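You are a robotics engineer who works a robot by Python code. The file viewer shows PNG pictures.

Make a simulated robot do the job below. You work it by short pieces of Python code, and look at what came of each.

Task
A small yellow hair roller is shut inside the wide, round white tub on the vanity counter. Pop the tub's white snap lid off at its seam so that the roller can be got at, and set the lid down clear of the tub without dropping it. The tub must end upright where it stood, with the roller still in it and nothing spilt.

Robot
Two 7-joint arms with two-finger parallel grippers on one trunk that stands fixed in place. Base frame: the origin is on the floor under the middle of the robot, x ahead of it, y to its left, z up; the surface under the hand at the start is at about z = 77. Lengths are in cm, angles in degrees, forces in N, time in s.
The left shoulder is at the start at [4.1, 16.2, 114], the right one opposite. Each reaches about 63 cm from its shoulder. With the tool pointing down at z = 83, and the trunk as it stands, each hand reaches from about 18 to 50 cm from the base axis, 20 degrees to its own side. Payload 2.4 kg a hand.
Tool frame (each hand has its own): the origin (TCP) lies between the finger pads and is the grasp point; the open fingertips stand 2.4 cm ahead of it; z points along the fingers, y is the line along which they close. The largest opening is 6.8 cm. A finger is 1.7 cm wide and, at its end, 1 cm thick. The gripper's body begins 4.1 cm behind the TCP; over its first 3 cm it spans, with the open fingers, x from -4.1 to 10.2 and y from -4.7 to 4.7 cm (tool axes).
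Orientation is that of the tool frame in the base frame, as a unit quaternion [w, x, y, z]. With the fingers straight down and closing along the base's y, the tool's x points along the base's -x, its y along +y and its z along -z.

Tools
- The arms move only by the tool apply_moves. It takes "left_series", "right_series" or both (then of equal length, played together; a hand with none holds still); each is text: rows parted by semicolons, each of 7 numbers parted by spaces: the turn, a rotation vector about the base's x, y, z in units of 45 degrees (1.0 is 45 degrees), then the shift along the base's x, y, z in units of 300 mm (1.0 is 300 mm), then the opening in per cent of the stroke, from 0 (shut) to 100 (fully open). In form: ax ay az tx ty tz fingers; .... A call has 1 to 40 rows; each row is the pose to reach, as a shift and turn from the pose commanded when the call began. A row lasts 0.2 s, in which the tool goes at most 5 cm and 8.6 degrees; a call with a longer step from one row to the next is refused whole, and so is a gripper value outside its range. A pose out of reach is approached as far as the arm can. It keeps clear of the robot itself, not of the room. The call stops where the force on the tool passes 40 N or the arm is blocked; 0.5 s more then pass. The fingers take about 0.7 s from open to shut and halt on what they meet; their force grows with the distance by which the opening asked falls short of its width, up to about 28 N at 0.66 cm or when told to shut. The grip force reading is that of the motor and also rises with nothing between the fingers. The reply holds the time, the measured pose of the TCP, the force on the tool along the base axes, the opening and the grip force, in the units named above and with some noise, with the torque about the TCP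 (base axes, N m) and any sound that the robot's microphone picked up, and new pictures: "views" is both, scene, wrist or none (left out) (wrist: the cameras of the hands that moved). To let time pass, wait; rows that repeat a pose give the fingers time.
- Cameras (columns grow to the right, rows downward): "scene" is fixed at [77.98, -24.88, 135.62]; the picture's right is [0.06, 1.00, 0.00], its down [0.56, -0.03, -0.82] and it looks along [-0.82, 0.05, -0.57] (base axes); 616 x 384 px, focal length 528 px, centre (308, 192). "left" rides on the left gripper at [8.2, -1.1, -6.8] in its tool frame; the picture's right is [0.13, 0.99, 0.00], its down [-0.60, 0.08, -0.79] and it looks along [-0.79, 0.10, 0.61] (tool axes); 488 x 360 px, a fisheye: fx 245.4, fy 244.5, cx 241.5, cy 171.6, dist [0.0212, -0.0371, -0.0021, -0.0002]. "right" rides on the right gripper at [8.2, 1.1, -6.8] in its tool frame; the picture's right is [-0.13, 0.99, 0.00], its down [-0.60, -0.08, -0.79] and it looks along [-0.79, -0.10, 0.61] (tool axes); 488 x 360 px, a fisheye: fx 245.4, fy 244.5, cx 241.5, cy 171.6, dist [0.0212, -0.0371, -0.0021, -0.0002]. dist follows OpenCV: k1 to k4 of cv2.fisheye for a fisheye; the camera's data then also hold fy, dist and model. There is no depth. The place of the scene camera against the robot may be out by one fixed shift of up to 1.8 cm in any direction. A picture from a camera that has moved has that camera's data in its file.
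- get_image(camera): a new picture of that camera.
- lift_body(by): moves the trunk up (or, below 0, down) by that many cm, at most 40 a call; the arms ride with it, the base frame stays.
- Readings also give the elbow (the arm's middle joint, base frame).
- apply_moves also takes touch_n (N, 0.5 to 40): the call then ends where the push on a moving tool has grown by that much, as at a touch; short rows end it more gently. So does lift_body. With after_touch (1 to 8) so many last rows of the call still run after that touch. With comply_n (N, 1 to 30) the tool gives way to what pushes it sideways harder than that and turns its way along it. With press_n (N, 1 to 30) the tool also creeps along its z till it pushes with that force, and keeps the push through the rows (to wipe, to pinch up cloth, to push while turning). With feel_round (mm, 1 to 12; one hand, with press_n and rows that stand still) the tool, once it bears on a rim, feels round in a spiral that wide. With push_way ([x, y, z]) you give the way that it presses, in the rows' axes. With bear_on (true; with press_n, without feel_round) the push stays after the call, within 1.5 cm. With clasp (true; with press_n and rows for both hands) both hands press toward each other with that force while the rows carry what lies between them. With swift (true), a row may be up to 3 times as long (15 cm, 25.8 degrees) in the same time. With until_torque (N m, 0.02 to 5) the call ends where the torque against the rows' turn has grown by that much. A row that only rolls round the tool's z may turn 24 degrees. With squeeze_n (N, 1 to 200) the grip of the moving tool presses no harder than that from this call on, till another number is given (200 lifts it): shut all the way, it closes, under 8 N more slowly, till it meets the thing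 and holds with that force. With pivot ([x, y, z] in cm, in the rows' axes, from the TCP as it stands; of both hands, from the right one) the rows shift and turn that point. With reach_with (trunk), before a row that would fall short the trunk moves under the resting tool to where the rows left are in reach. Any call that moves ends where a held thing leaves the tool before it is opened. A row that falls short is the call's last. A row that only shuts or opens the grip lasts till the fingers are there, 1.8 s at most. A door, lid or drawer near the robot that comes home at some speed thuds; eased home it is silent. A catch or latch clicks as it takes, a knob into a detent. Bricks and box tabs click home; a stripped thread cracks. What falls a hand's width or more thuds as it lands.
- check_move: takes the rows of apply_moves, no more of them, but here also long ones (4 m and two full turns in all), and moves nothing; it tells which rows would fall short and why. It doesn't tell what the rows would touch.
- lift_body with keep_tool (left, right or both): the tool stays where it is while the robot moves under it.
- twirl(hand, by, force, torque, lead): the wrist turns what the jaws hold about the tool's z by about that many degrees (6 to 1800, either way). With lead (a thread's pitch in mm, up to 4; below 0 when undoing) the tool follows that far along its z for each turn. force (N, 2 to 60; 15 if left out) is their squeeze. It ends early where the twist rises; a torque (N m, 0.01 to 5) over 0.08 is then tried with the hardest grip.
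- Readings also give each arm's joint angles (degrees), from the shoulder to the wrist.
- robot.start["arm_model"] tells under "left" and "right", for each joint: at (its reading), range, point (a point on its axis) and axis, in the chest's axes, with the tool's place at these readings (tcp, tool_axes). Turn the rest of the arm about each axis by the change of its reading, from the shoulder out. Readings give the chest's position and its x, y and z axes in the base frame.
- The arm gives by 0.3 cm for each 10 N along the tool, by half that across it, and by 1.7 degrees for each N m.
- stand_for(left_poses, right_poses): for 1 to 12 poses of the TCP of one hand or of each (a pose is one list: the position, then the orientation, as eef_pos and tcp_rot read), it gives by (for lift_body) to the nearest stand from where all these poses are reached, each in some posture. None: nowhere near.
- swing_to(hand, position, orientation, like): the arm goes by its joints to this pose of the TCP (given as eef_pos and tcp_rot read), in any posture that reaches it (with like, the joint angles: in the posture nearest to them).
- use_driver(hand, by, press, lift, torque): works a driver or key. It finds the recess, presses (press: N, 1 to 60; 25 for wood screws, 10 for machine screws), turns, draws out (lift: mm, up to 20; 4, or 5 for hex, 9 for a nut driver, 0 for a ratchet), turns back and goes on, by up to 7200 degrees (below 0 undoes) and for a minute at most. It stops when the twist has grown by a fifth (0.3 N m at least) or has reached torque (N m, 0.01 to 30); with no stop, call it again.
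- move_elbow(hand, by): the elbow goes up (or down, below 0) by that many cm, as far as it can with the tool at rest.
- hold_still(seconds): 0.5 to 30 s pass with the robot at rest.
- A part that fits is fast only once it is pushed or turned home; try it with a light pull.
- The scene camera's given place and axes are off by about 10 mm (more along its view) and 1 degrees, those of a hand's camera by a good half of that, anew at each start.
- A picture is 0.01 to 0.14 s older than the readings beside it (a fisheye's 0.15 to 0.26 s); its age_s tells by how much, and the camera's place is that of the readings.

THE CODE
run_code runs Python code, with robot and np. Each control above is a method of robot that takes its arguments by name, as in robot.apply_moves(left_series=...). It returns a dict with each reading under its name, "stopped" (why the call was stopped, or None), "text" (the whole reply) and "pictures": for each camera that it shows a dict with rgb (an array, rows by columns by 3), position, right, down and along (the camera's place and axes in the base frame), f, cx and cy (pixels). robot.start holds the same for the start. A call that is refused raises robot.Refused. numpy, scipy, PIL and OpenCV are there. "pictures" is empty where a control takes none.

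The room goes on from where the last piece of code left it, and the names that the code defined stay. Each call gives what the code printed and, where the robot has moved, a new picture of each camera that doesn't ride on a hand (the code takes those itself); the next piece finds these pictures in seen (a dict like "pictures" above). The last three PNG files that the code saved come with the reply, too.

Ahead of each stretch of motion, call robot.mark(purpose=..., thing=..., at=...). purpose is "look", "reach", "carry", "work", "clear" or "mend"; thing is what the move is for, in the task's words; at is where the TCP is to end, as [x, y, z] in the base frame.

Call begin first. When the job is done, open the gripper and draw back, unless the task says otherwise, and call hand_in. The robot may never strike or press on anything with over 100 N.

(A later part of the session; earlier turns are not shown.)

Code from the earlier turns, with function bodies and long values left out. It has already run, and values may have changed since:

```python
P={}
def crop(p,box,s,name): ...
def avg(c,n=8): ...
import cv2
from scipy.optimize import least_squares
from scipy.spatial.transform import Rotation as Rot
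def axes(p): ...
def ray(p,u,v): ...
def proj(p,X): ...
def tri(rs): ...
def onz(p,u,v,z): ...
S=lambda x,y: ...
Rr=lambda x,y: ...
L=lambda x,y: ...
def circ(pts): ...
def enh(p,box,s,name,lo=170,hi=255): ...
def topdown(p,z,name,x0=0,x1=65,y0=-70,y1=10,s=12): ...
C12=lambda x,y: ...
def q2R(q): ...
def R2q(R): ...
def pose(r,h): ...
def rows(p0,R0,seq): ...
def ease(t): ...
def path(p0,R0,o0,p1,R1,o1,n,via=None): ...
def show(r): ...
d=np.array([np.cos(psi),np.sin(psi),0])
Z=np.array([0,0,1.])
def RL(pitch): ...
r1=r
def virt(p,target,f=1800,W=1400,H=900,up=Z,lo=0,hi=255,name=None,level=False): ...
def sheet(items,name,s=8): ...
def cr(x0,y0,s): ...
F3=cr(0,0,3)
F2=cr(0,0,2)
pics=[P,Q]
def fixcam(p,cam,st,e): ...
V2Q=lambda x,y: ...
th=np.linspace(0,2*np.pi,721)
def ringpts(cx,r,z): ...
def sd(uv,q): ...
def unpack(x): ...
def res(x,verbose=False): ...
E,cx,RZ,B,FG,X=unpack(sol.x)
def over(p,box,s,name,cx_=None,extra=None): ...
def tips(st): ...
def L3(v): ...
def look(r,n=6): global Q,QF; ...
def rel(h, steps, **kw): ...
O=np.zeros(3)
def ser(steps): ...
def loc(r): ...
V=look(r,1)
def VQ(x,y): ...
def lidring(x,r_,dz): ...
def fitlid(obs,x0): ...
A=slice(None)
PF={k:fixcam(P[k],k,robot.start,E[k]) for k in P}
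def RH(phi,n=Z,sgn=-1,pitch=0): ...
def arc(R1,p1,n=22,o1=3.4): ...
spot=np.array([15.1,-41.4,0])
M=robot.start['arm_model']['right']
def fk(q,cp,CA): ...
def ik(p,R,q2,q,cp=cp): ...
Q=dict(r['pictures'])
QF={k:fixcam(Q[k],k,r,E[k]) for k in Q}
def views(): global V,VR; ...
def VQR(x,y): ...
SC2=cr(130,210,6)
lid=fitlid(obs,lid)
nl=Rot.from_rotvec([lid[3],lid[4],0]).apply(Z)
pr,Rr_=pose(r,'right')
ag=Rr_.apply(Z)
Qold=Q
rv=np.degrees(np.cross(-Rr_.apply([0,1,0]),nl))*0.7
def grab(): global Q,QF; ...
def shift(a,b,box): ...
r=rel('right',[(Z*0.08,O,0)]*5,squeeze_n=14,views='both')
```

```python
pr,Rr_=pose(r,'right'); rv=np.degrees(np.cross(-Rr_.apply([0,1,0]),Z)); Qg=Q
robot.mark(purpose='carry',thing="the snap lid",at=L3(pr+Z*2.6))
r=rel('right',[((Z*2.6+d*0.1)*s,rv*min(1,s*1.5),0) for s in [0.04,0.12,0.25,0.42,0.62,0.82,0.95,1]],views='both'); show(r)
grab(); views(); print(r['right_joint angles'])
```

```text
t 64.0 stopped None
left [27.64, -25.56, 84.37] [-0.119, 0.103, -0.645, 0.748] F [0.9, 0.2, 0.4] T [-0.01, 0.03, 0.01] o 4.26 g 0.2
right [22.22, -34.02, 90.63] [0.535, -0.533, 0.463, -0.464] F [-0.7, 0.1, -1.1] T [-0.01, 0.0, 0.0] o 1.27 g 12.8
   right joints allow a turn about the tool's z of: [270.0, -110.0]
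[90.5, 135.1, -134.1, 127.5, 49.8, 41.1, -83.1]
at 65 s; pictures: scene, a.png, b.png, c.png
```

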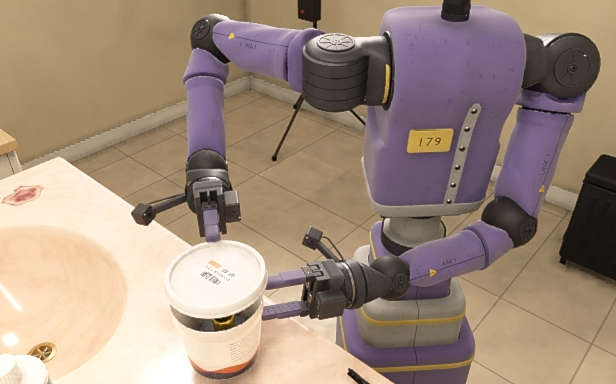

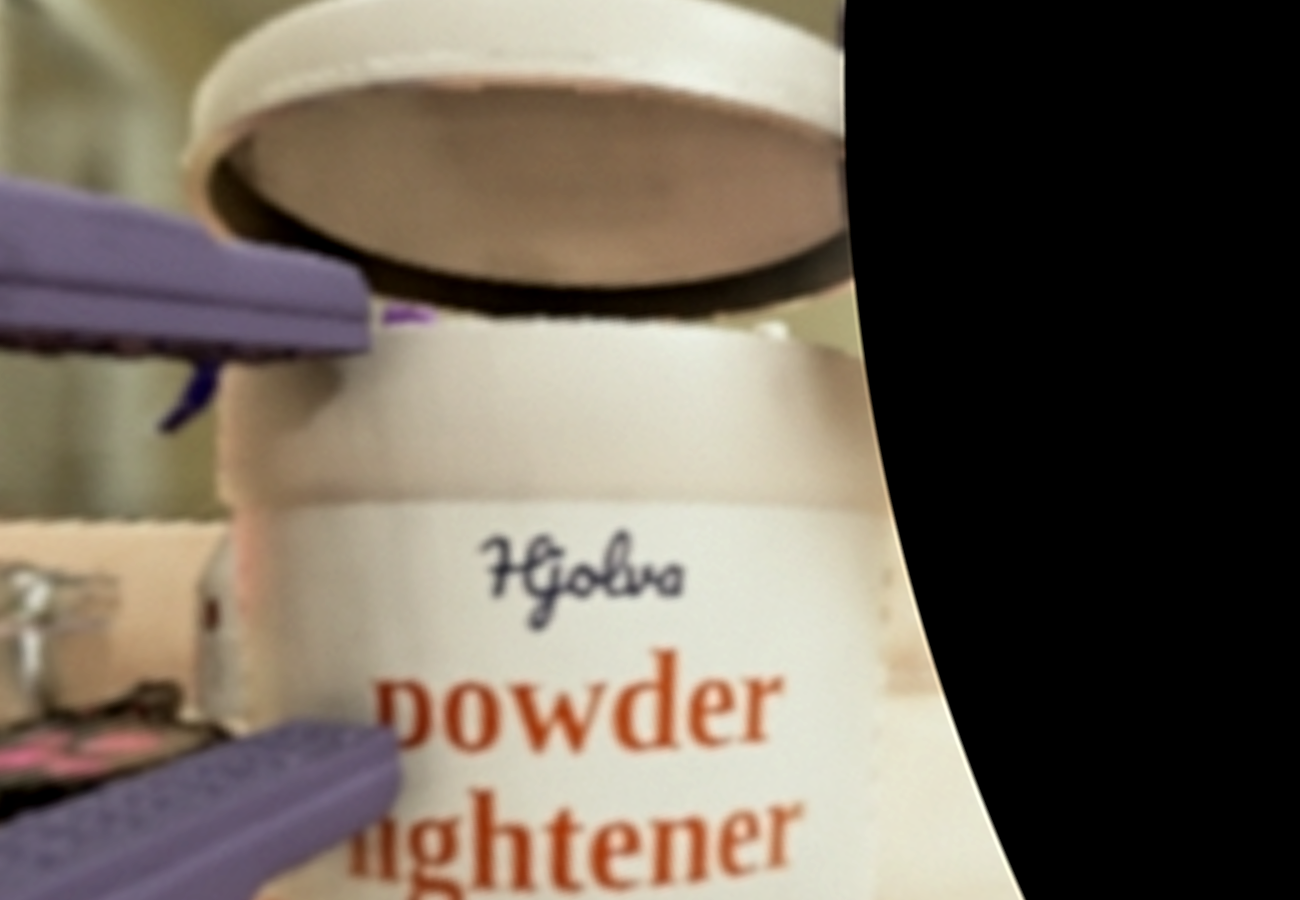

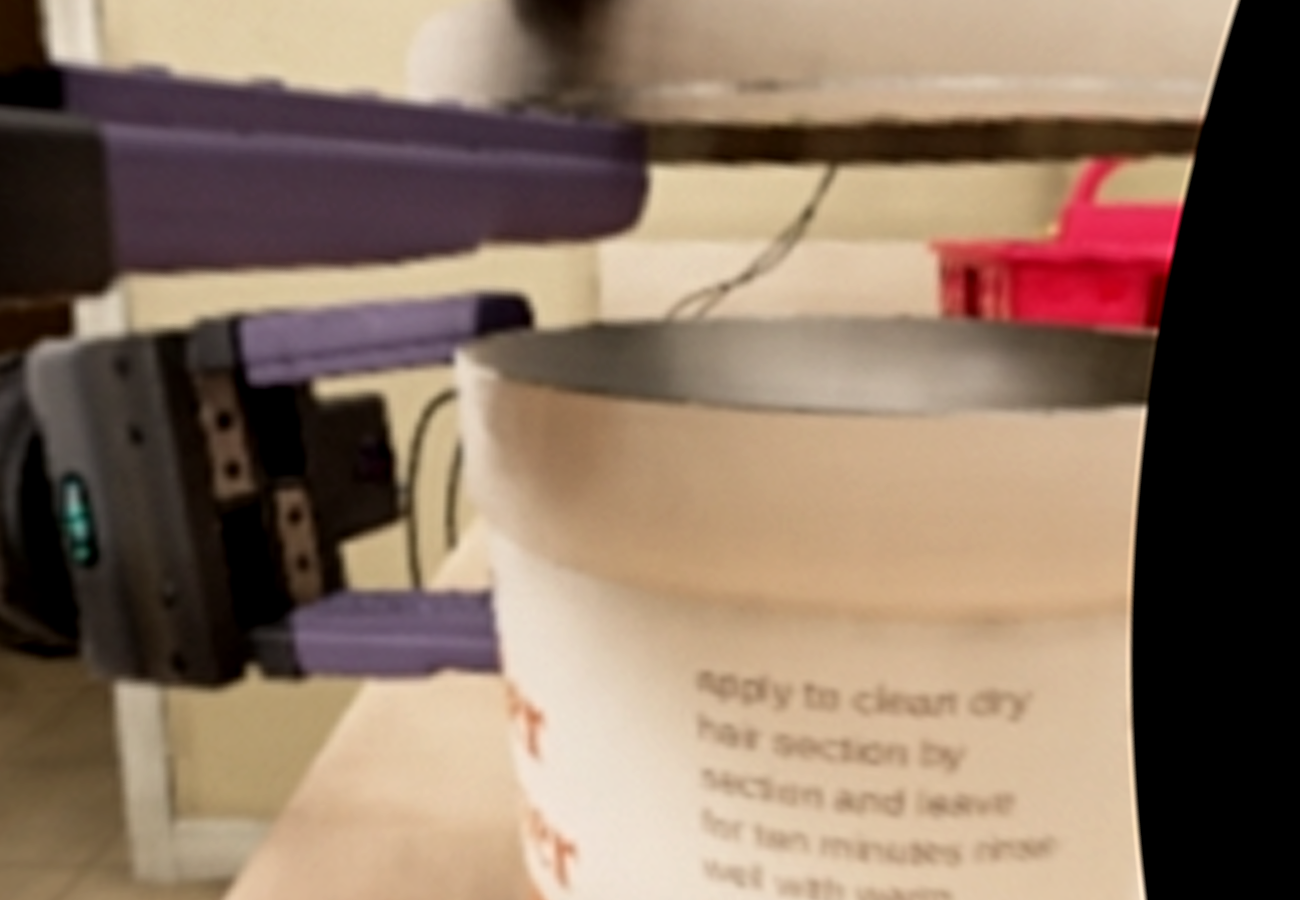

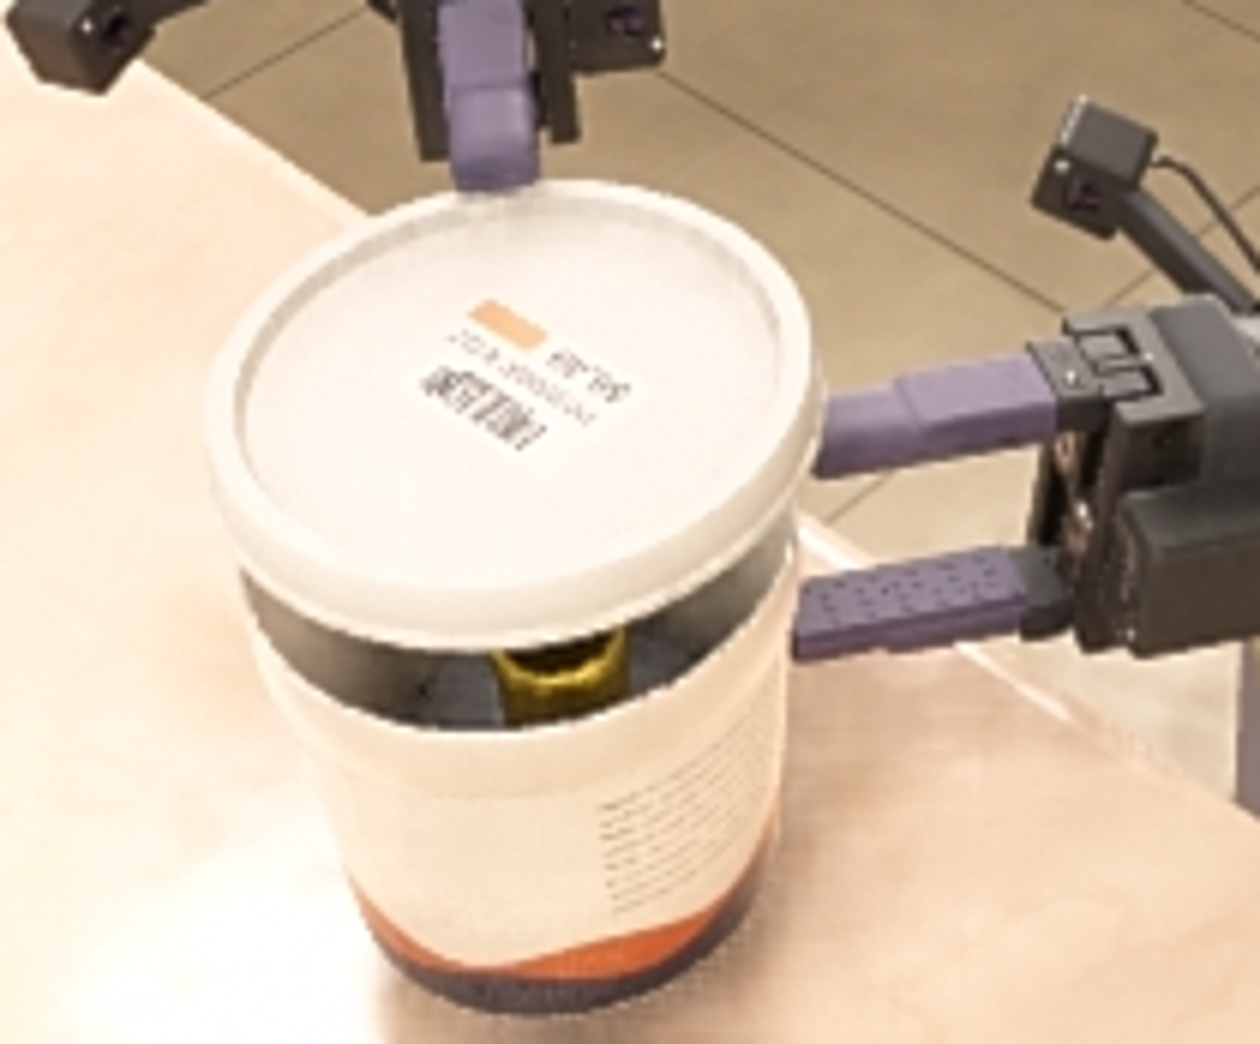

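```python
obs=[(QF['scene'],'in',[SC2(*q) for q in [(237,425),(290,310),(400,232),(560,198),(690,225),(765,290),(782,360),(730,480),(600,565),(470,582),(320,543)]],A),
(QF['scene'],'out',[SC2(*q) for q in [(205,430),(270,295),(390,212),(600,181),(700,205),(790,280)]],A),
(QF['right'],'lipb',[VQR(*q) for q in [(700,123),(850,124),(1000,120),(1180,122)]],slice(340,580)),
(QF['left'],'lipb',[VQ(*q) for q in [(184,175),(260,105),(400,78),(550,77),(700,92),(820,128),(760,311),(840,290)]],A)]
lid=fitlid(obs,lid+[0,0,2.7,-.08,-.05]); nl=Rot.from_rotvec([lid[3],lid[4],0]).apply(Z)
pr,Rr_=pose(r,'right'); pl,Rl_=pose(r,'left'); lt=Rr_.inv().apply(lid[:3]-nl*0.69-pr)
print(lid,'lid mid in tool',lt,'normal',Rr_.inv().apply(nl))
e1,e2=onz(PF['scene'],60,157.5,77.2),onz(PF['scene'],211,260,77.2); te=(e2-e1)/np.linalg.norm(e2-e1); nn=np.array([te[1],-te[0],0]); print(e1,e2,nn,(spot-e2)@nn)
def carry(phi,spot,zend,n=18):
    R1=RH(phi); m0=pr+Rr_.apply(lt); m1=spot+Z*zend
    sq=path(m0,Rr_,0,m1,R1,0,n,via=[spot+Z*(m0[2]+1.5),spot+Z*(m0[2]+0.5)])
    return [(p-R.apply(lt),R,0) for p,R,o in sq]
for phi in(-15,-30,-40):
    print(phi,robot.check_move(right_series=rows(pr,Rr_,carry(phi,spot,77.8)))['text'])
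```

```text
rms 0.6155054709483967 [ 0.1 -0.9 -0.3  0.4  0.7  0.4 -0.4 -0.1  0.9  0.2 -0.3  0.7 -0.2  0.6
  0.9  1.2  0.7 -0.5  0.5 -0.2 -0.6  0.4 -1.1 -0.1  0.9  0.5  0.7 -0.2
 -1.1]
[ 30.21 -32.91  91.39   0.     0.  ] lid mid in tool [ 0.02 -0.05  8.06] normal [ 0.   -1.    0.01]
[-22.04 -71.26  77.2 ] [ 12.17 -36.52  77.2 ] [ 0.71 -0.7   0.  ] 5.5116435225365175
-15 right hand would fall short: row 11, 12, 13, 14, 15, 16, 17, 18 (row 11: joint 2, 3 at its end (1 is at the shoulder); short by 1.2 cm and 2.0 degrees; another posture of the arm reaches the last pose; with reach_with the robot looks for a place from which the rows are in reach)
-30 right hand would fall short: row 10, 11, 12, 13, 14, 15, 16, 17, 18 (row 10: joint 2, 3 at its end (1 is at the shoulder); short by 1.4 cm and 3.0 degrees; another posture of the arm reaches the last pose; with reach_with the robot looks for a place from which the rows are in reach)
-40 right hand would fall short: row 10, 11, 12, 13, 14, 15, 16, 17, 18 (row 10: joint 3, 6 at its end (1 is at the shoulder); short by 0.8 cm and 2.0 degrees; another posture of the arm reaches the last pose; with reach_with the robot looks for a place from which the rows are in reach)
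at 65 s; pictures: scene
```

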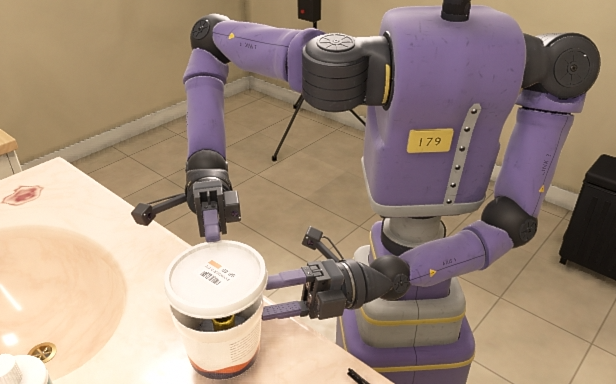

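```python
print(r['chest position'],r['chest axes'],r['trunk travel left (down, up)'])
rng=np.array(M['range']); qn=np.array(r['right_joint angles']); CA=r['chest axes']; cp=np.array(r['chest position'])
def ikm(p,R,cp_,q=qn):
    def f(q):
        a,b,e=fk(q,cp_,CA); m=np.minimum(q-rng[:,0],rng[:,1]-q)
        return np.r_[a-p,(b*R.inv()).as_rotvec()*30,0.0006*np.maximum(0,25-m)**2]
    s=least_squares(f,q,max_nfev=30); m=np.minimum(s.x-rng[:,0],rng[:,1]-s.x); return np.round(s.x),round(np.abs(s.fun[:6]).max(),2),round(m.min(),1),fk(s.x,cp_,CA)[2]
for phi in(-15,-30,-45):
    R1=RH(phi)
    print(phi,'above',ikm(spot+Z*90.7-R1.apply(lt),R1,cp))
    for by in(-12,-17): print(phi,by,ikm(spot+Z*77.9-R1.apply(lt),R1,cp+[-by*0.1,0,by]))
    m0=pr+Rr_.apply(lt)
    sq=[(p-R.apply(lt),R,0) for p,R,o in path(m0,Rr_,0,spot+Z*91,R1,0,12)]
    print(robot.check_move(right_series=rows(pr,Rr_,sq))['text'])
```

```text
[3.35, -0.25, 106.12] [[0.9912, 0.0004, -0.132], [0.0, 1.0, 0.0029], [0.132, -0.0029, 0.9912]] [-27.5, 57.4]
-15 above (array([  67.,  140., -150.,  120.,   64.,   79.,  -92.]), np.float64(0.03), np.float64(-2.6), array([-11.36, -32.63, 112.64]))
-15 -12 (array([  72.,  144., -152.,  116.,   59.,   76.,  -89.]), np.float64(0.03), np.float64(-4.6), array([-11.69, -31.38,  99.63]))
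-15 -17 (array([  45.,  133., -147.,  123.,   70.,   98.,  -93.]), np.float64(0.03), np.float64(0.4), array([ -4.32, -34.76,  99.68]))
every row is in reach
-30 above (array([  71.,  142., -156.,  134.,   77.,   77., -111.]), np.float64(0.07), np.float64(-8.9), array([-12.57, -31.65, 111.89]))
-30 -12 (array([  75.,  147., -158.,  131.,   73.,   75., -108.]), np.float64(0.07), np.float64(-10.9), array([-12.73, -30.25,  99.16]))
-30 -17 (array([  41.,  127., -151.,  139.,   81.,  106., -109.]), np.float64(0.06), np.float64(-3.9), array([ -2.78, -36.08,  98.74]))
right hand would fall short: row 10, 11, 12 (row 10: joint 3, 6 at its end (1 is at the shoulder); short by 0.6 cm and 2.0 degrees; another posture of the arm reaches the last pose; with reach_with the robot looks for a place from which the rows are in reach)
-45 above (array([  84.,  148., -163.,  146.,   89.,   76., -133.]), np.float64(0.18), np.float64(-16.4), array([-14.97, -29.6 , 108.2 ]))
-45 -12 (array([  84.,  151., -165.,  143.,   85.,   75., -130.]), np.float64(0.18), np.float64(-18.0), array([-14.5 , -28.46,  96.04]))
-45 -17 (array([  51.,  124., -157.,  152.,   90.,  110., -126.]), np.float64(0.19), np.float64(-10.1), array([ -3.8 , -36.64,  96.27]))
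right hand would fall short: row 9, 10, 11, 12 (row 9: joint 3, 4, 6 at its end (1 is at the shoulder); short by 1.2 cm and 6.0 degrees; the last pose is in reach with the trunk moved by 5.0 cm; with reach_with the robot looks for a place from which the rows are in reach)
at 65 s; pictures: scene
```

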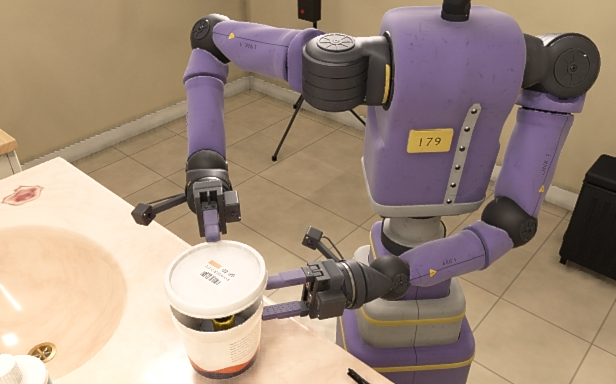

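```python
ZT=77.25
FE=np.array([0,0.66,lt[2]+6.03])   # lid's far lower edge in the tool frame
def plan(phi,al,al2,spot,gap=0.1,n=18):
    R1=RH(phi,pitch=al); a=np.array([np.cos(np.radians(phi)),np.sin(np.radians(phi)),0])
    p1=spot+a*6.03+Z*(ZT+gap)-R1.apply(FE); m1=p1+R1.apply(lt); m0=pr+Rr_.apply(lt); v=m1.copy(); v[2]=m0[2]+1.5
    sq=[(p-R.apply(lt),R,0) for p,R,o in path(m0,Rr_,0,m1,R1,0,n,via=[(m0+v)/2+Z*1.5,v,v])]
    t0=p1+R1.apply([0,0.64,2.4]); t1=spot-a*5.6+Z*(ZT-0.5)
    s2=[(p-R.apply([0,o/2,2.4]),R,o) for p,R,o in path(t0,R1,1.3,t1,RH(phi,pitch=al2),3.5,8)]
    return sq,s2
for phi,al,al2 in[(-20,12,22),(-30,12,22),(-30,18,28),(-40,18,28),(-20,18,28),(-30,25,35)]:
    sq,s2=plan(phi,al,al2,spot-nn*0.5)
    print(phi,al,robot.check_move(right_series=rows(pr,Rr_,sq+s2))['text'])
```

```text
-20 12 right hand would fall short: row 16, 17, 18 (row 16: joint 3, 6 at its end (1 is at the shoulder); short by 0.9 cm and 1.0 degrees; another posture of the arm reaches the last pose; with reach_with the robot looks for a place from which the rows are in reach)
-30 12 right hand would fall short: row 15, 16, 17, 18, 19, 20, 21 (row 15: joint 3, 6 at its end (1 is at the shoulder); short by 1.7 cm and 2.0 degrees; another posture of the arm reaches the last pose; with reach_with the robot looks for a place from which the rows are in reach)
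-30 18 every row is in reach
-40 18 right hand would fall short: row 18 (row 18: joint 3, 6 at its end (1 is at the shoulder); short by 0.5 cm and 0.0 degrees; another posture of the arm reaches the last pose; with reach_with the robot looks for a place from which the rows are in reach)
-20 18 every row is in reach
-30 25 every row is in reach
at 65 s; pictures: scene
```

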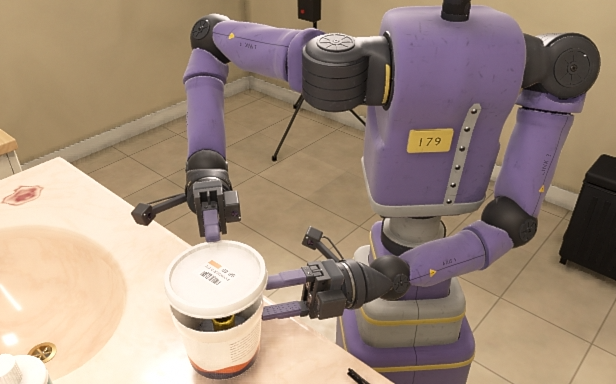

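```python
QL1=fixcam(pics[1]['left'],'left',r1,E['left'])
def pl2(p,uv):
    o,dd=ray(p,*uv); return np.array([(o-e2)@nn,o[2]]),np.array([dd@nn,dd[2]])
for uvl,uvr in[(F3(1320,520),F2(560,66)),(F3(1385,290),F2(630,122))]:
    (o1,d1),(o2,d2)=pl2(QL1,uvl),pl2(PF['right'],uvr); t=np.linalg.solve(np.c_[d1,-d2],o2-o1); print('face',o1+t[0]*d1)
spot_end=np.array([15.8,-42.3,0]); spot1=spot_end+nn*(4.1-(spot_end-e2)@nn); print((spot_end-e2)@nn,spot1)
sq,s2=plan(-30,19,28,spot1,gap=0.5,n=22)
ct=np.array([30.1,-33.3]); md=9
for p,R,o in sq:
    ring=p+R.apply(lt+np.c_[6.05*np.cos(th),np.full(len(th),0.7),6.05*np.sin(th)])
    md=min(md,np.hypot(np.maximum(0,np.linalg.norm(ring[:,:2]-ct,axis=1)-5.7),np.maximum(0,ring[:,2]-87.5)).min())
print('clearance',md)
ck=robot.check_move(right_series=rows(pr,Rr_,sq+s2))['text']; print(ck)
sl=path(pl,Rl_,4.25,pl-d*12+Z*7,RL(-5),6.8,14,via=[pl-d*7]); sl+=[sl[-1]]*8
if md>1.5 and ck.startswith('every'):
    robot.mark(purpose='carry',thing="the snap lid",at=L3(s2[-1][0]))
    r=robot.apply_moves(left_series=rows(pl,Rl_,sl),right_series=rows(pr,Rr_,sq),views='both'); show(r); print(r['right_joint angles'],sq[-1][0])
    grab()
    def views2():
        global V,VR
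        V=virt(QF['left'],spot1+Z*79,f=1800,W=1300,H=800,lo=30,hi=245,name='a.png')
        VR=virt(QF['right'],spot1-nn*4+Z*78.5,f=900,W=1300,H=900,lo=30,hi=255,name='b.png')
        crop(Q['scene'],(70,150,300,384),5,'c.png')
    views2()
```

```text
face [-0.61 73.9 ]
face [-0.84 74.14]
6.641886131279969 [ 13.99 -40.52   0.  ]
clearance 2.5374348898066095
every row is in reach
t 69.5 stopped None
left [23.87, -14.13, 91.26] [0.105, -0.116, 0.727, -0.668] F [0.6, 0.5, -0.4] T [-0.03, 0.04, -0.02] o 6.55 g 0.0
right [7.8, -37.03, 83.06] [0.291, -0.409, 0.704, -0.503] F [-0.5, 0.7, -0.5] T [0.02, 0.01, -0.01] o 1.27 g 12.5
   left joints allow a turn about the tool's z of: [360.0, -110.0]
   right joints allow a turn about the tool's z of: [280.0, -60.0]
[31.1, 93.8, -144.4, 129.3, 105.7, 111.6, -111.2] [  7.86 -36.98  82.96]
at 69 s; pictures: scene, a.png, b.png, c.png
```

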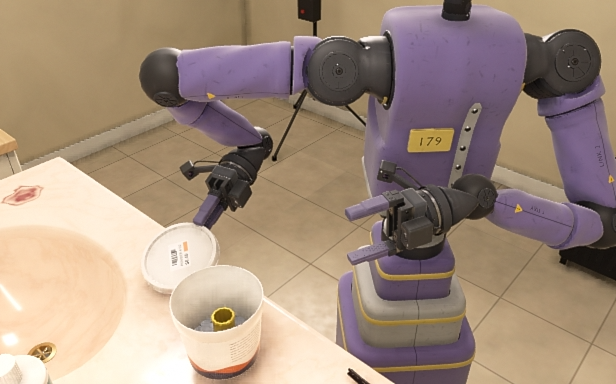

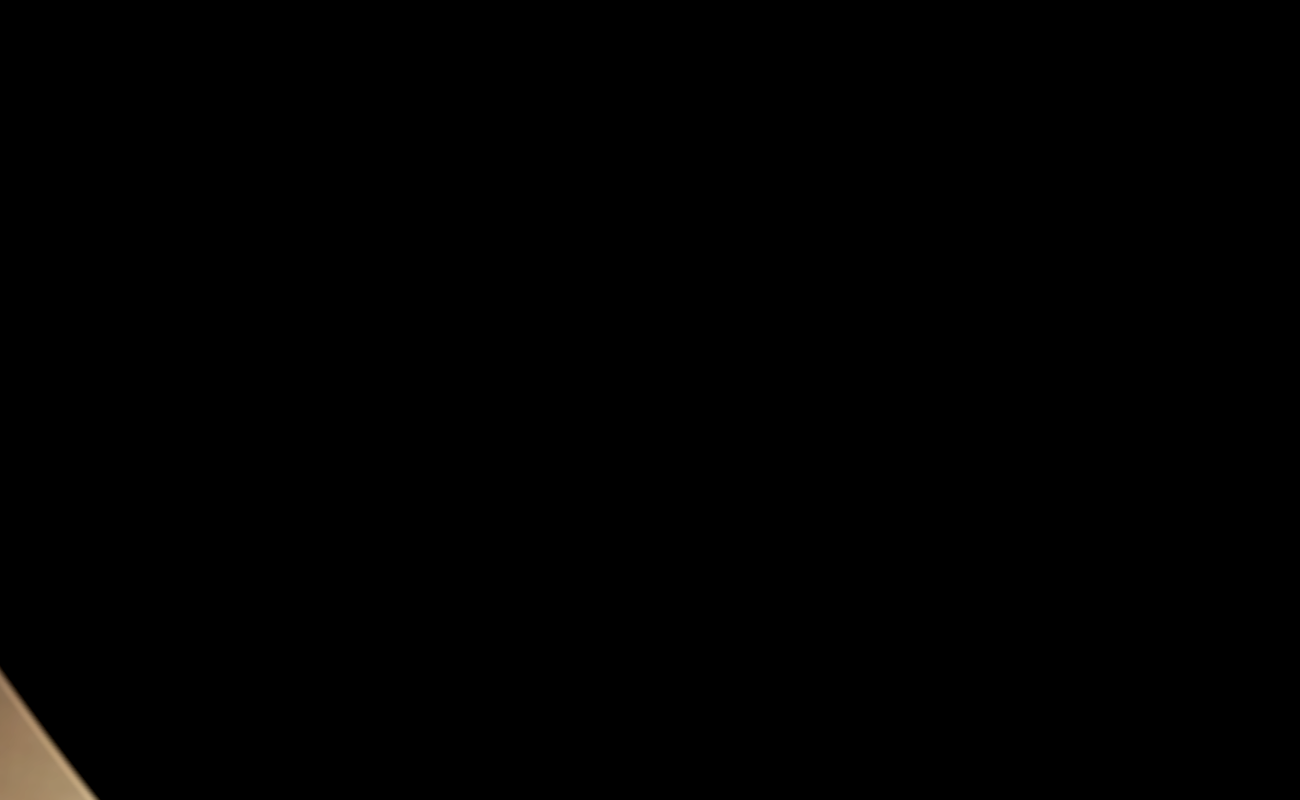

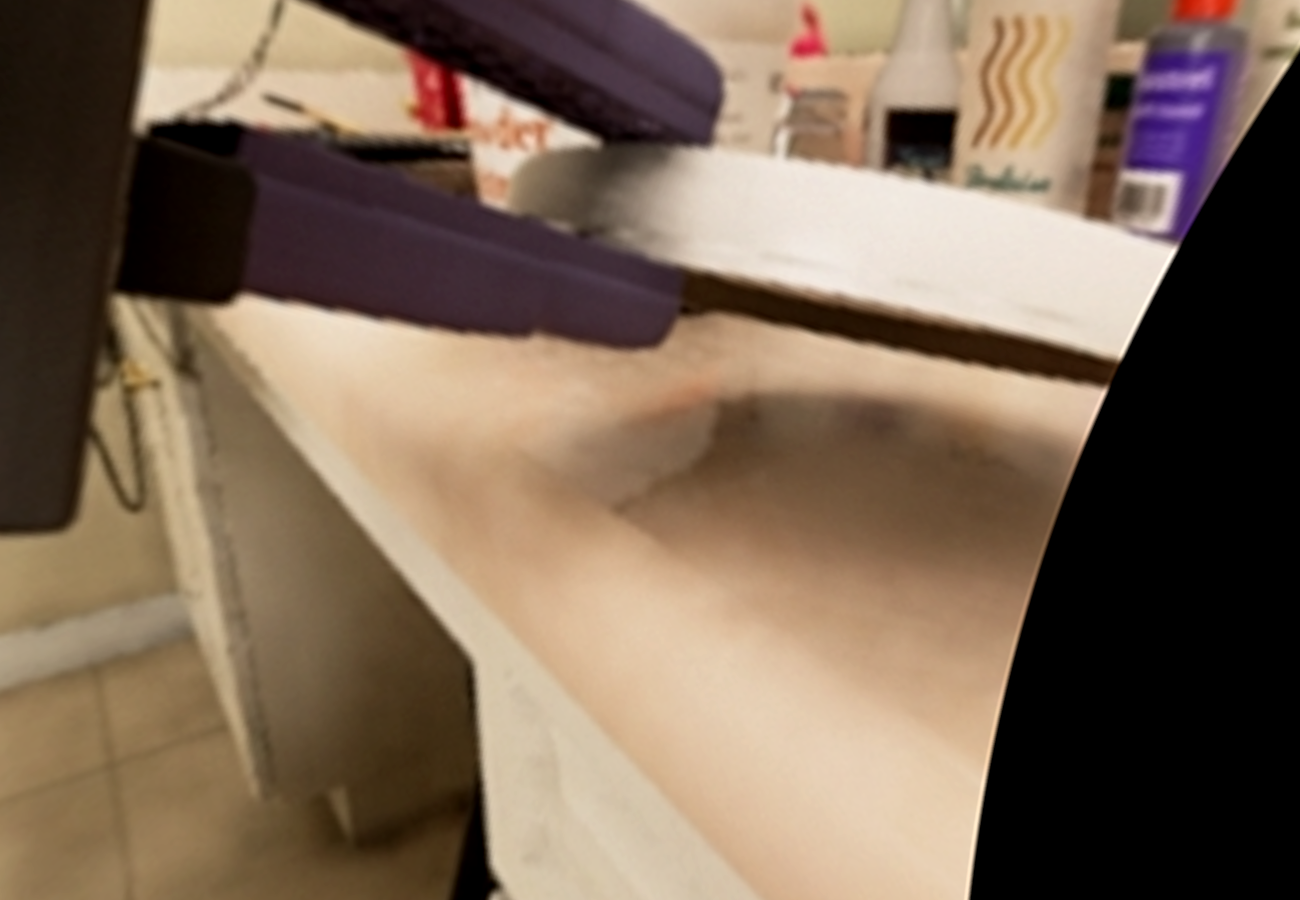

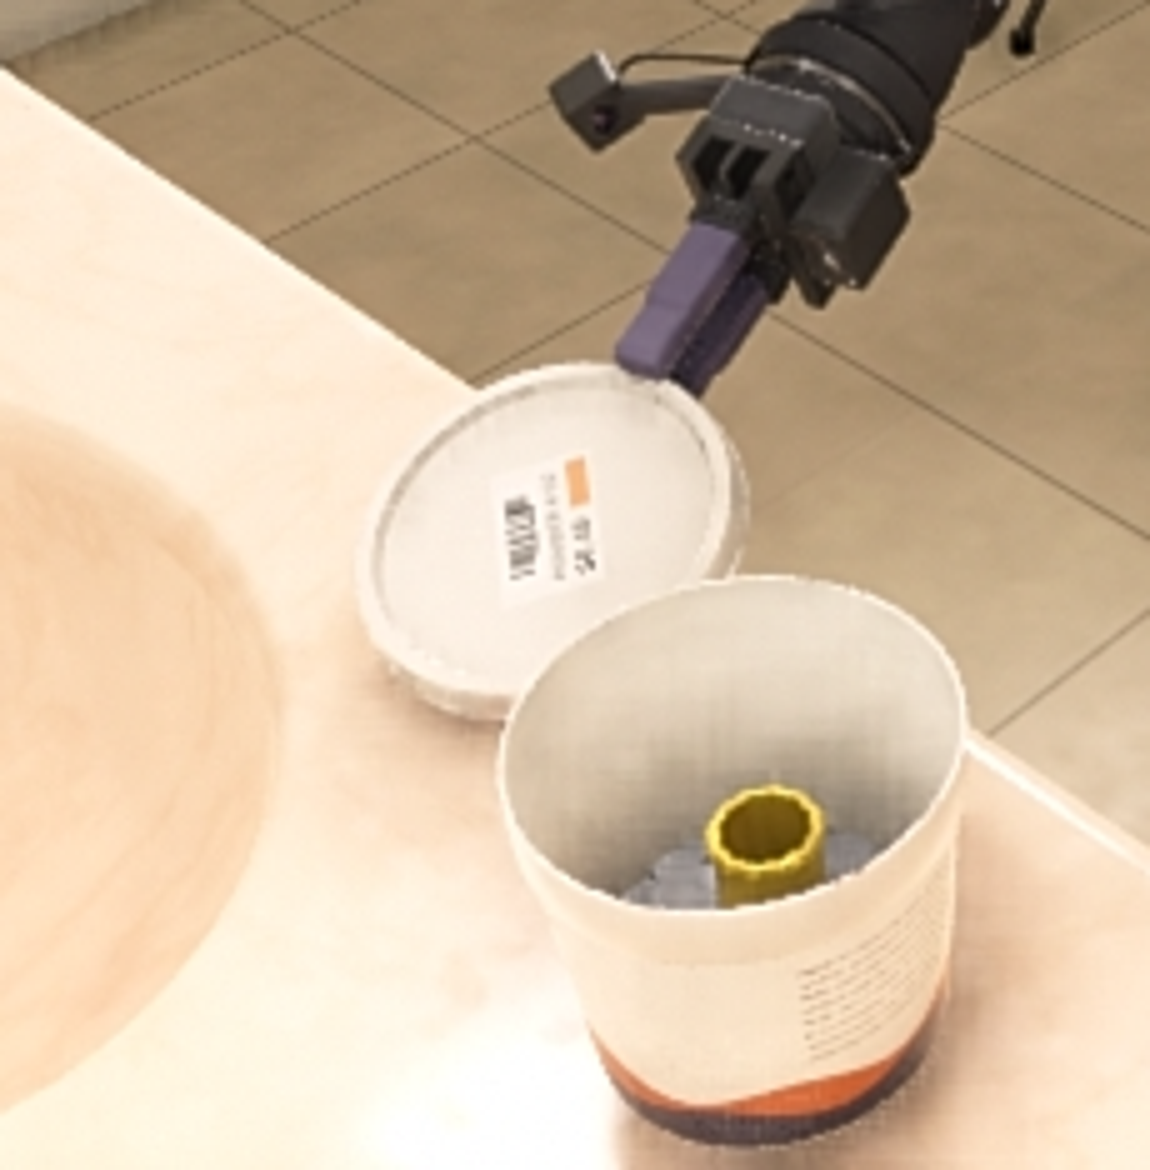

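```python
pr,Rr_=pose(r,'right'); a=np.array([np.cos(np.radians(-30)),np.sin(np.radians(-30)),0])
F0=pr+Rr_.apply(FE); F1=F0.copy(); F1[2]=77.22; print(F0)
al0=-np.degrees(np.arcsin(Rr_.apply(Z)[2]))
def RP(al): return Rot.from_rotvec(np.cross(Z,a)*np.radians(al-al0))*Rr_
sq=[]
for s in(0.35,0.75,1):
    R=RP(al0+0.7*s); sq.append((F0+(F1-F0)*s-R.apply(FE),R,0))
b0=al0+0.7
sq.append((sq[-1][0],sq[-1][1],1.55))
n=10
for i in range(1,n+1):
    s=i/n; be=np.radians(b0*(1-s)); R=RP(b0+(28-b0)*s); o=1.55+(3.4-1.55)*s
    N=F1-12.06*(np.cos(be)*a-np.sin(be)*Z)
    sq.append((N-R.apply([0,o/2,2.4-0.40]),R,o))
for dz in(0.25,0.45): sq.append((sq[3+n][0]-Z*dz,R,o))
tipc=sq[-1][0]+R.apply([0.85,o/2,2.4]); print('finger corner from edge line',(tipc-e2)@nn,tipc)
ck=robot.check_move(right_series=rows(pr,Rr_,sq))['text']; print(ck)
if ck.startswith('every'):
    robot.mark(purpose='carry',thing="the snap lid",at=L3(sq[-1][0]))
    r=robot.apply_moves(right_series=rows(pr,Rr_,sq),touch_n=7,views='both'); show(r); print(r['right_joint angles'],sq[-1][0])
    grab()
    def views2():
        global VR
        VR=virt(QF['right'],spot1-nn*5+Z*78,f=900,W=1300,H=900,lo=30,hi=255,name='b.png')
        crop(Q['scene'],(70,150,300,384),5,'c.png')
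    views2()
```

```text
[ 19.18 -43.55  77.86]
finger corner from edge line -1.1906620025694152 [  8.62 -38.43  76.58]
every row is in reach
t 73.1 stopped None
left [23.88, -14.13, 91.26] [0.105, -0.116, 0.727, -0.668] F [0.4, 0.6, 0.0] T [0.0, 0.02, -0.03] o 6.55 g 0.1
right [7.81, -37.04, 79.14] [0.256, -0.432, 0.742, -0.445] F [-0.7, 0.1, -0.9] T [-0.03, 0.01, -0.01] o 3.49 g 0.0
   right joints allow a turn about the tool's z of: [280.0, -60.0]
[19.8, 91.9, -130.0, 126.9, 112.7, 101.2, -109.3] [  7.89 -37.03  79.21]
at 73 s; pictures: scene, b.png, c.png
```

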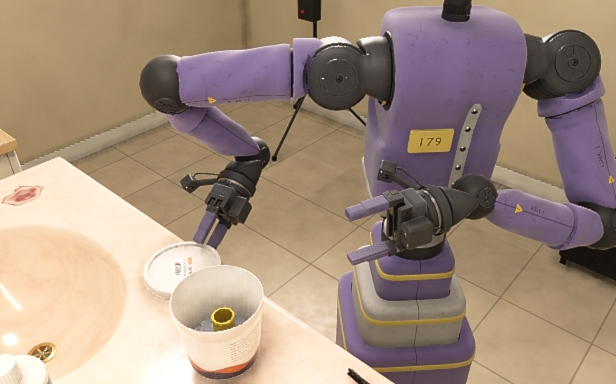

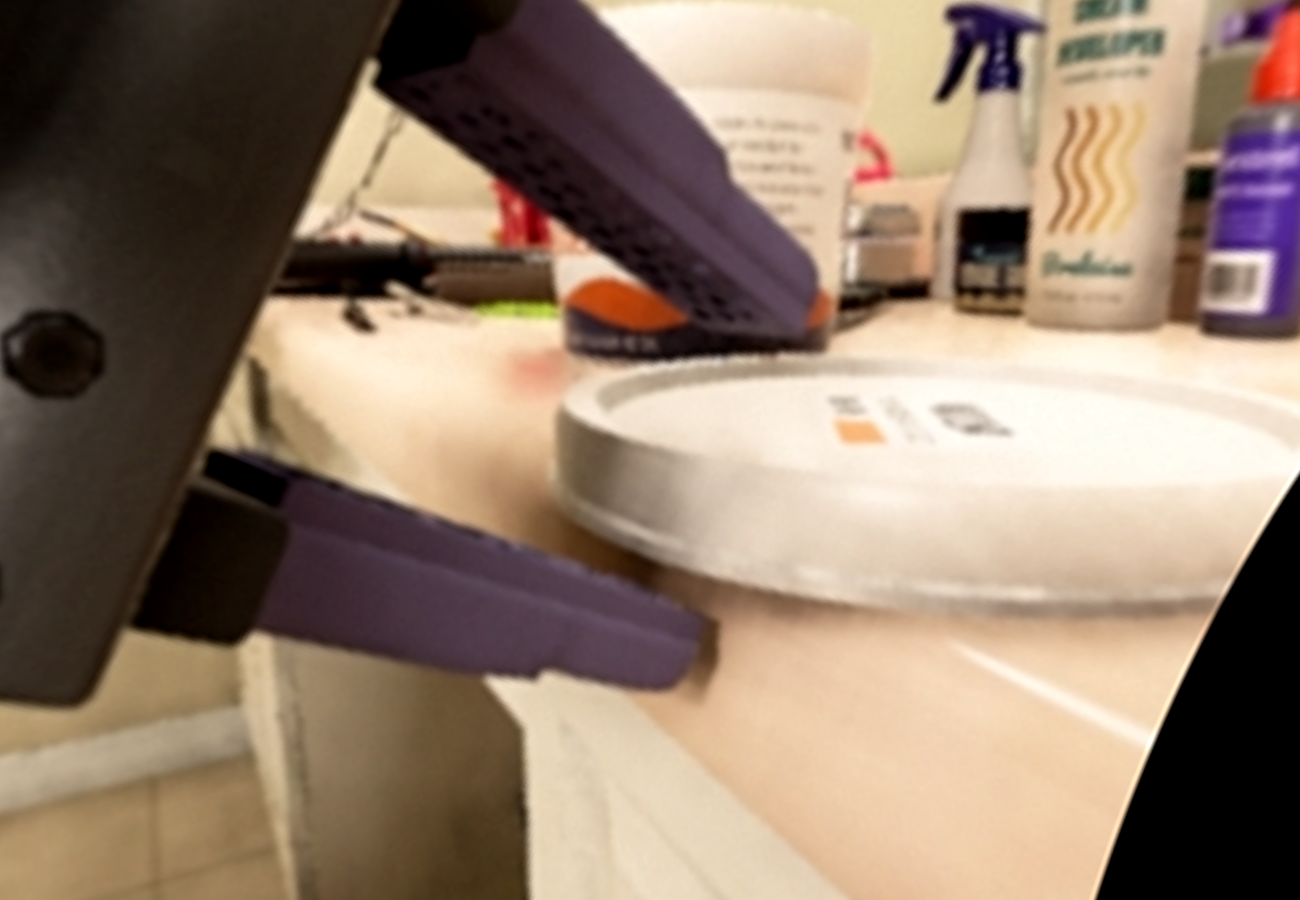

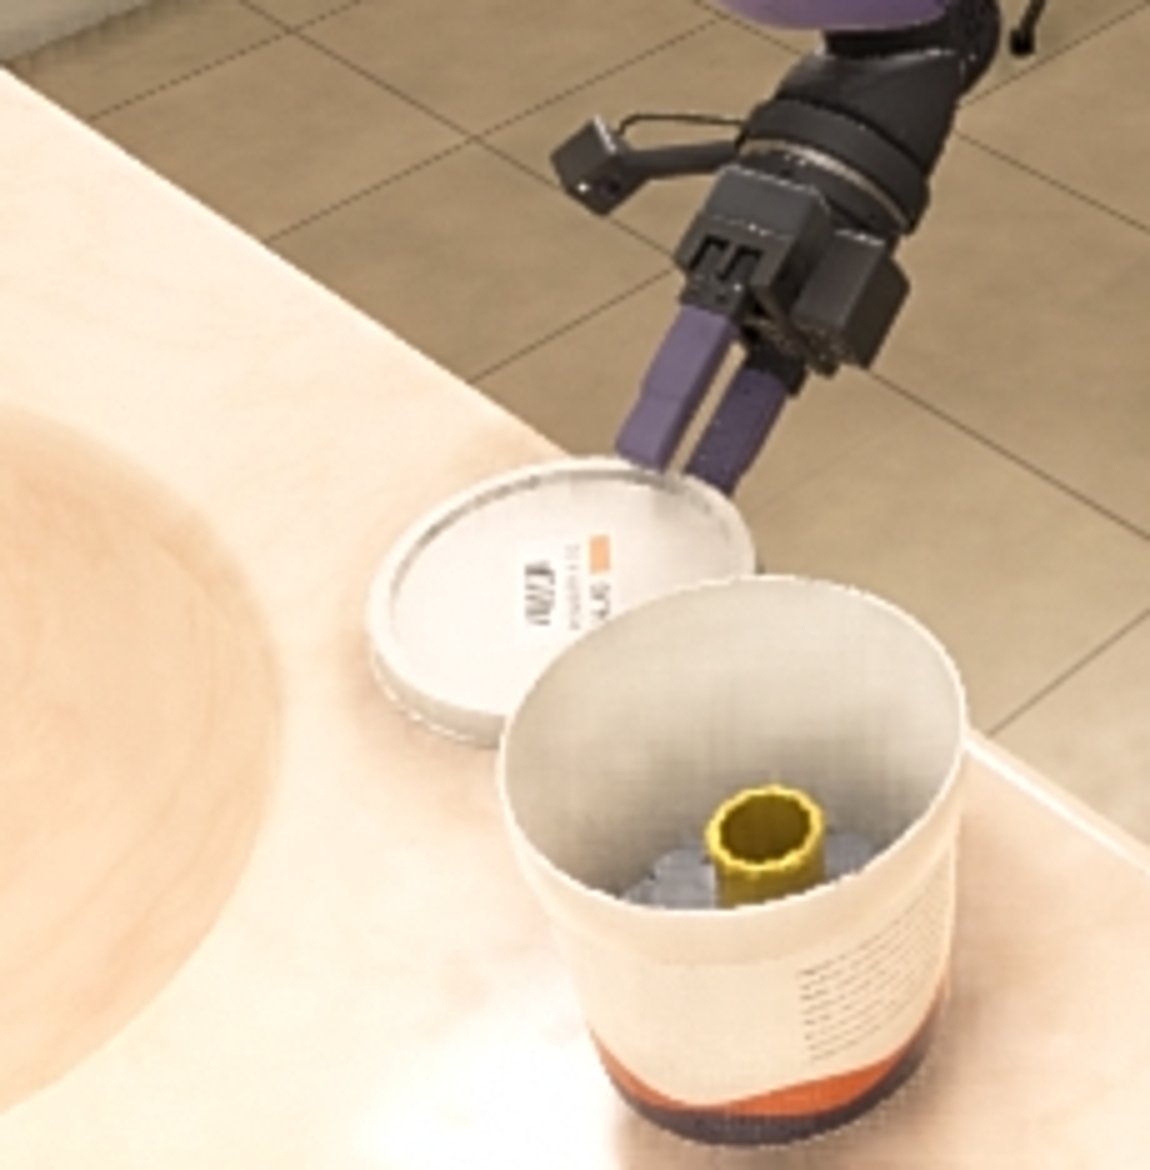

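```python
SC3=cr(70,150,5)
obs=[(QF['scene'],'out',[SC3(*q) for q in [(368,615),(395,550),(460,490),(540,461),(600,456),(735,510),(752,550),(390,675),(470,712)]],A),
(QF['right'],'out',[VQR(*q) for q in [(562,405),(600,432),(700,462),(850,480),(1000,486),(1200,484),(620,368),(750,354),(900,355),(1100,368),(1250,392)]],A),
(QF['right'],'lipb',[VQR(*q) for q in [(580,522),(660,565),(780,596),(950,611),(1150,611)]],slice(300,520))]
lid=fitlid(obs,np.r_[spot1[:2],78.6,0,0]); print(lid,(lid[:3]-e2)@nn)
pr,Rr_=pose(r,'right'); o=3.4
t0=pr+Rr_.apply([0,r['right_opening']/2,2.4]); print('tip',t0)
lc=np.r_[lid[:2],0]; mv=spot_end-lc; u=mv/np.linalg.norm(mv); print(mv)
zt=lid[2]-0.3
side=np.cross(Z,a)*0.6
ta=lc-a*6.7+side+Z*zt; tb=spot_end-a*5.95+side+Z*zt
R=RP(29)
sq=path(t0,Rr_,o,ta,R,o,5,via=[t0-a*1.6,ta-a*0.6])+path(ta,R,o,tb,R,o,7)
sq=[(p-R_.apply([0,r['right_opening']/2,2.4]),R_,o_) for p,R_,o_ in sq]
ck=robot.check_move(right_series=rows(pr,Rr_,sq))['text']; print(ck)
if ck.startswith('every') and abs(lid[2]-78.6)<0.35:
    robot.mark(purpose='work',thing="the snap lid, nudged onto the counter",at=L3(sq[-1][0]))
    r=robot.apply_moves(right_series=rows(pr,Rr_,sq),touch_n=7,views='both'); show(r)
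    grab(); views2()
```

```text
rms 1.0163395305841672 [ 1.4  0.3  1.   0.9  0.5 -0.5 -0.9  2.1  0.8  0.8  0.2  1.1  0.4 -0.4
  0.1  1.1  0.6 -0.2 -0.3 -0.3 -2.9  1.2  1.2 -0.7 -1. ]
[ 14.36 -40.53  78.3   -0.    -0.01] 4.374972188214511
tip [  8.92 -37.69  76.47]
[ 1.44 -1.77  0.  ]
every row is in reach
t 76.2 stopped None
left [23.88, -14.13, 91.26] [0.105, -0.116, 0.727, -0.668] F [0.0, 0.5, 0.2] T [-0.01, -0.03, 0.01] o 6.55 g 0.1
right [10.23, -38.21, 80.73] [0.218, -0.451, 0.777, -0.381] F [0.2, 0.4, -0.3] T [0.02, 0.03, 0.0] o 3.49 g 0.2
   right joints allow a turn about the tool's z of: [310.0, -60.0]
at 76 s; pictures: scene, b.png, c.png
```

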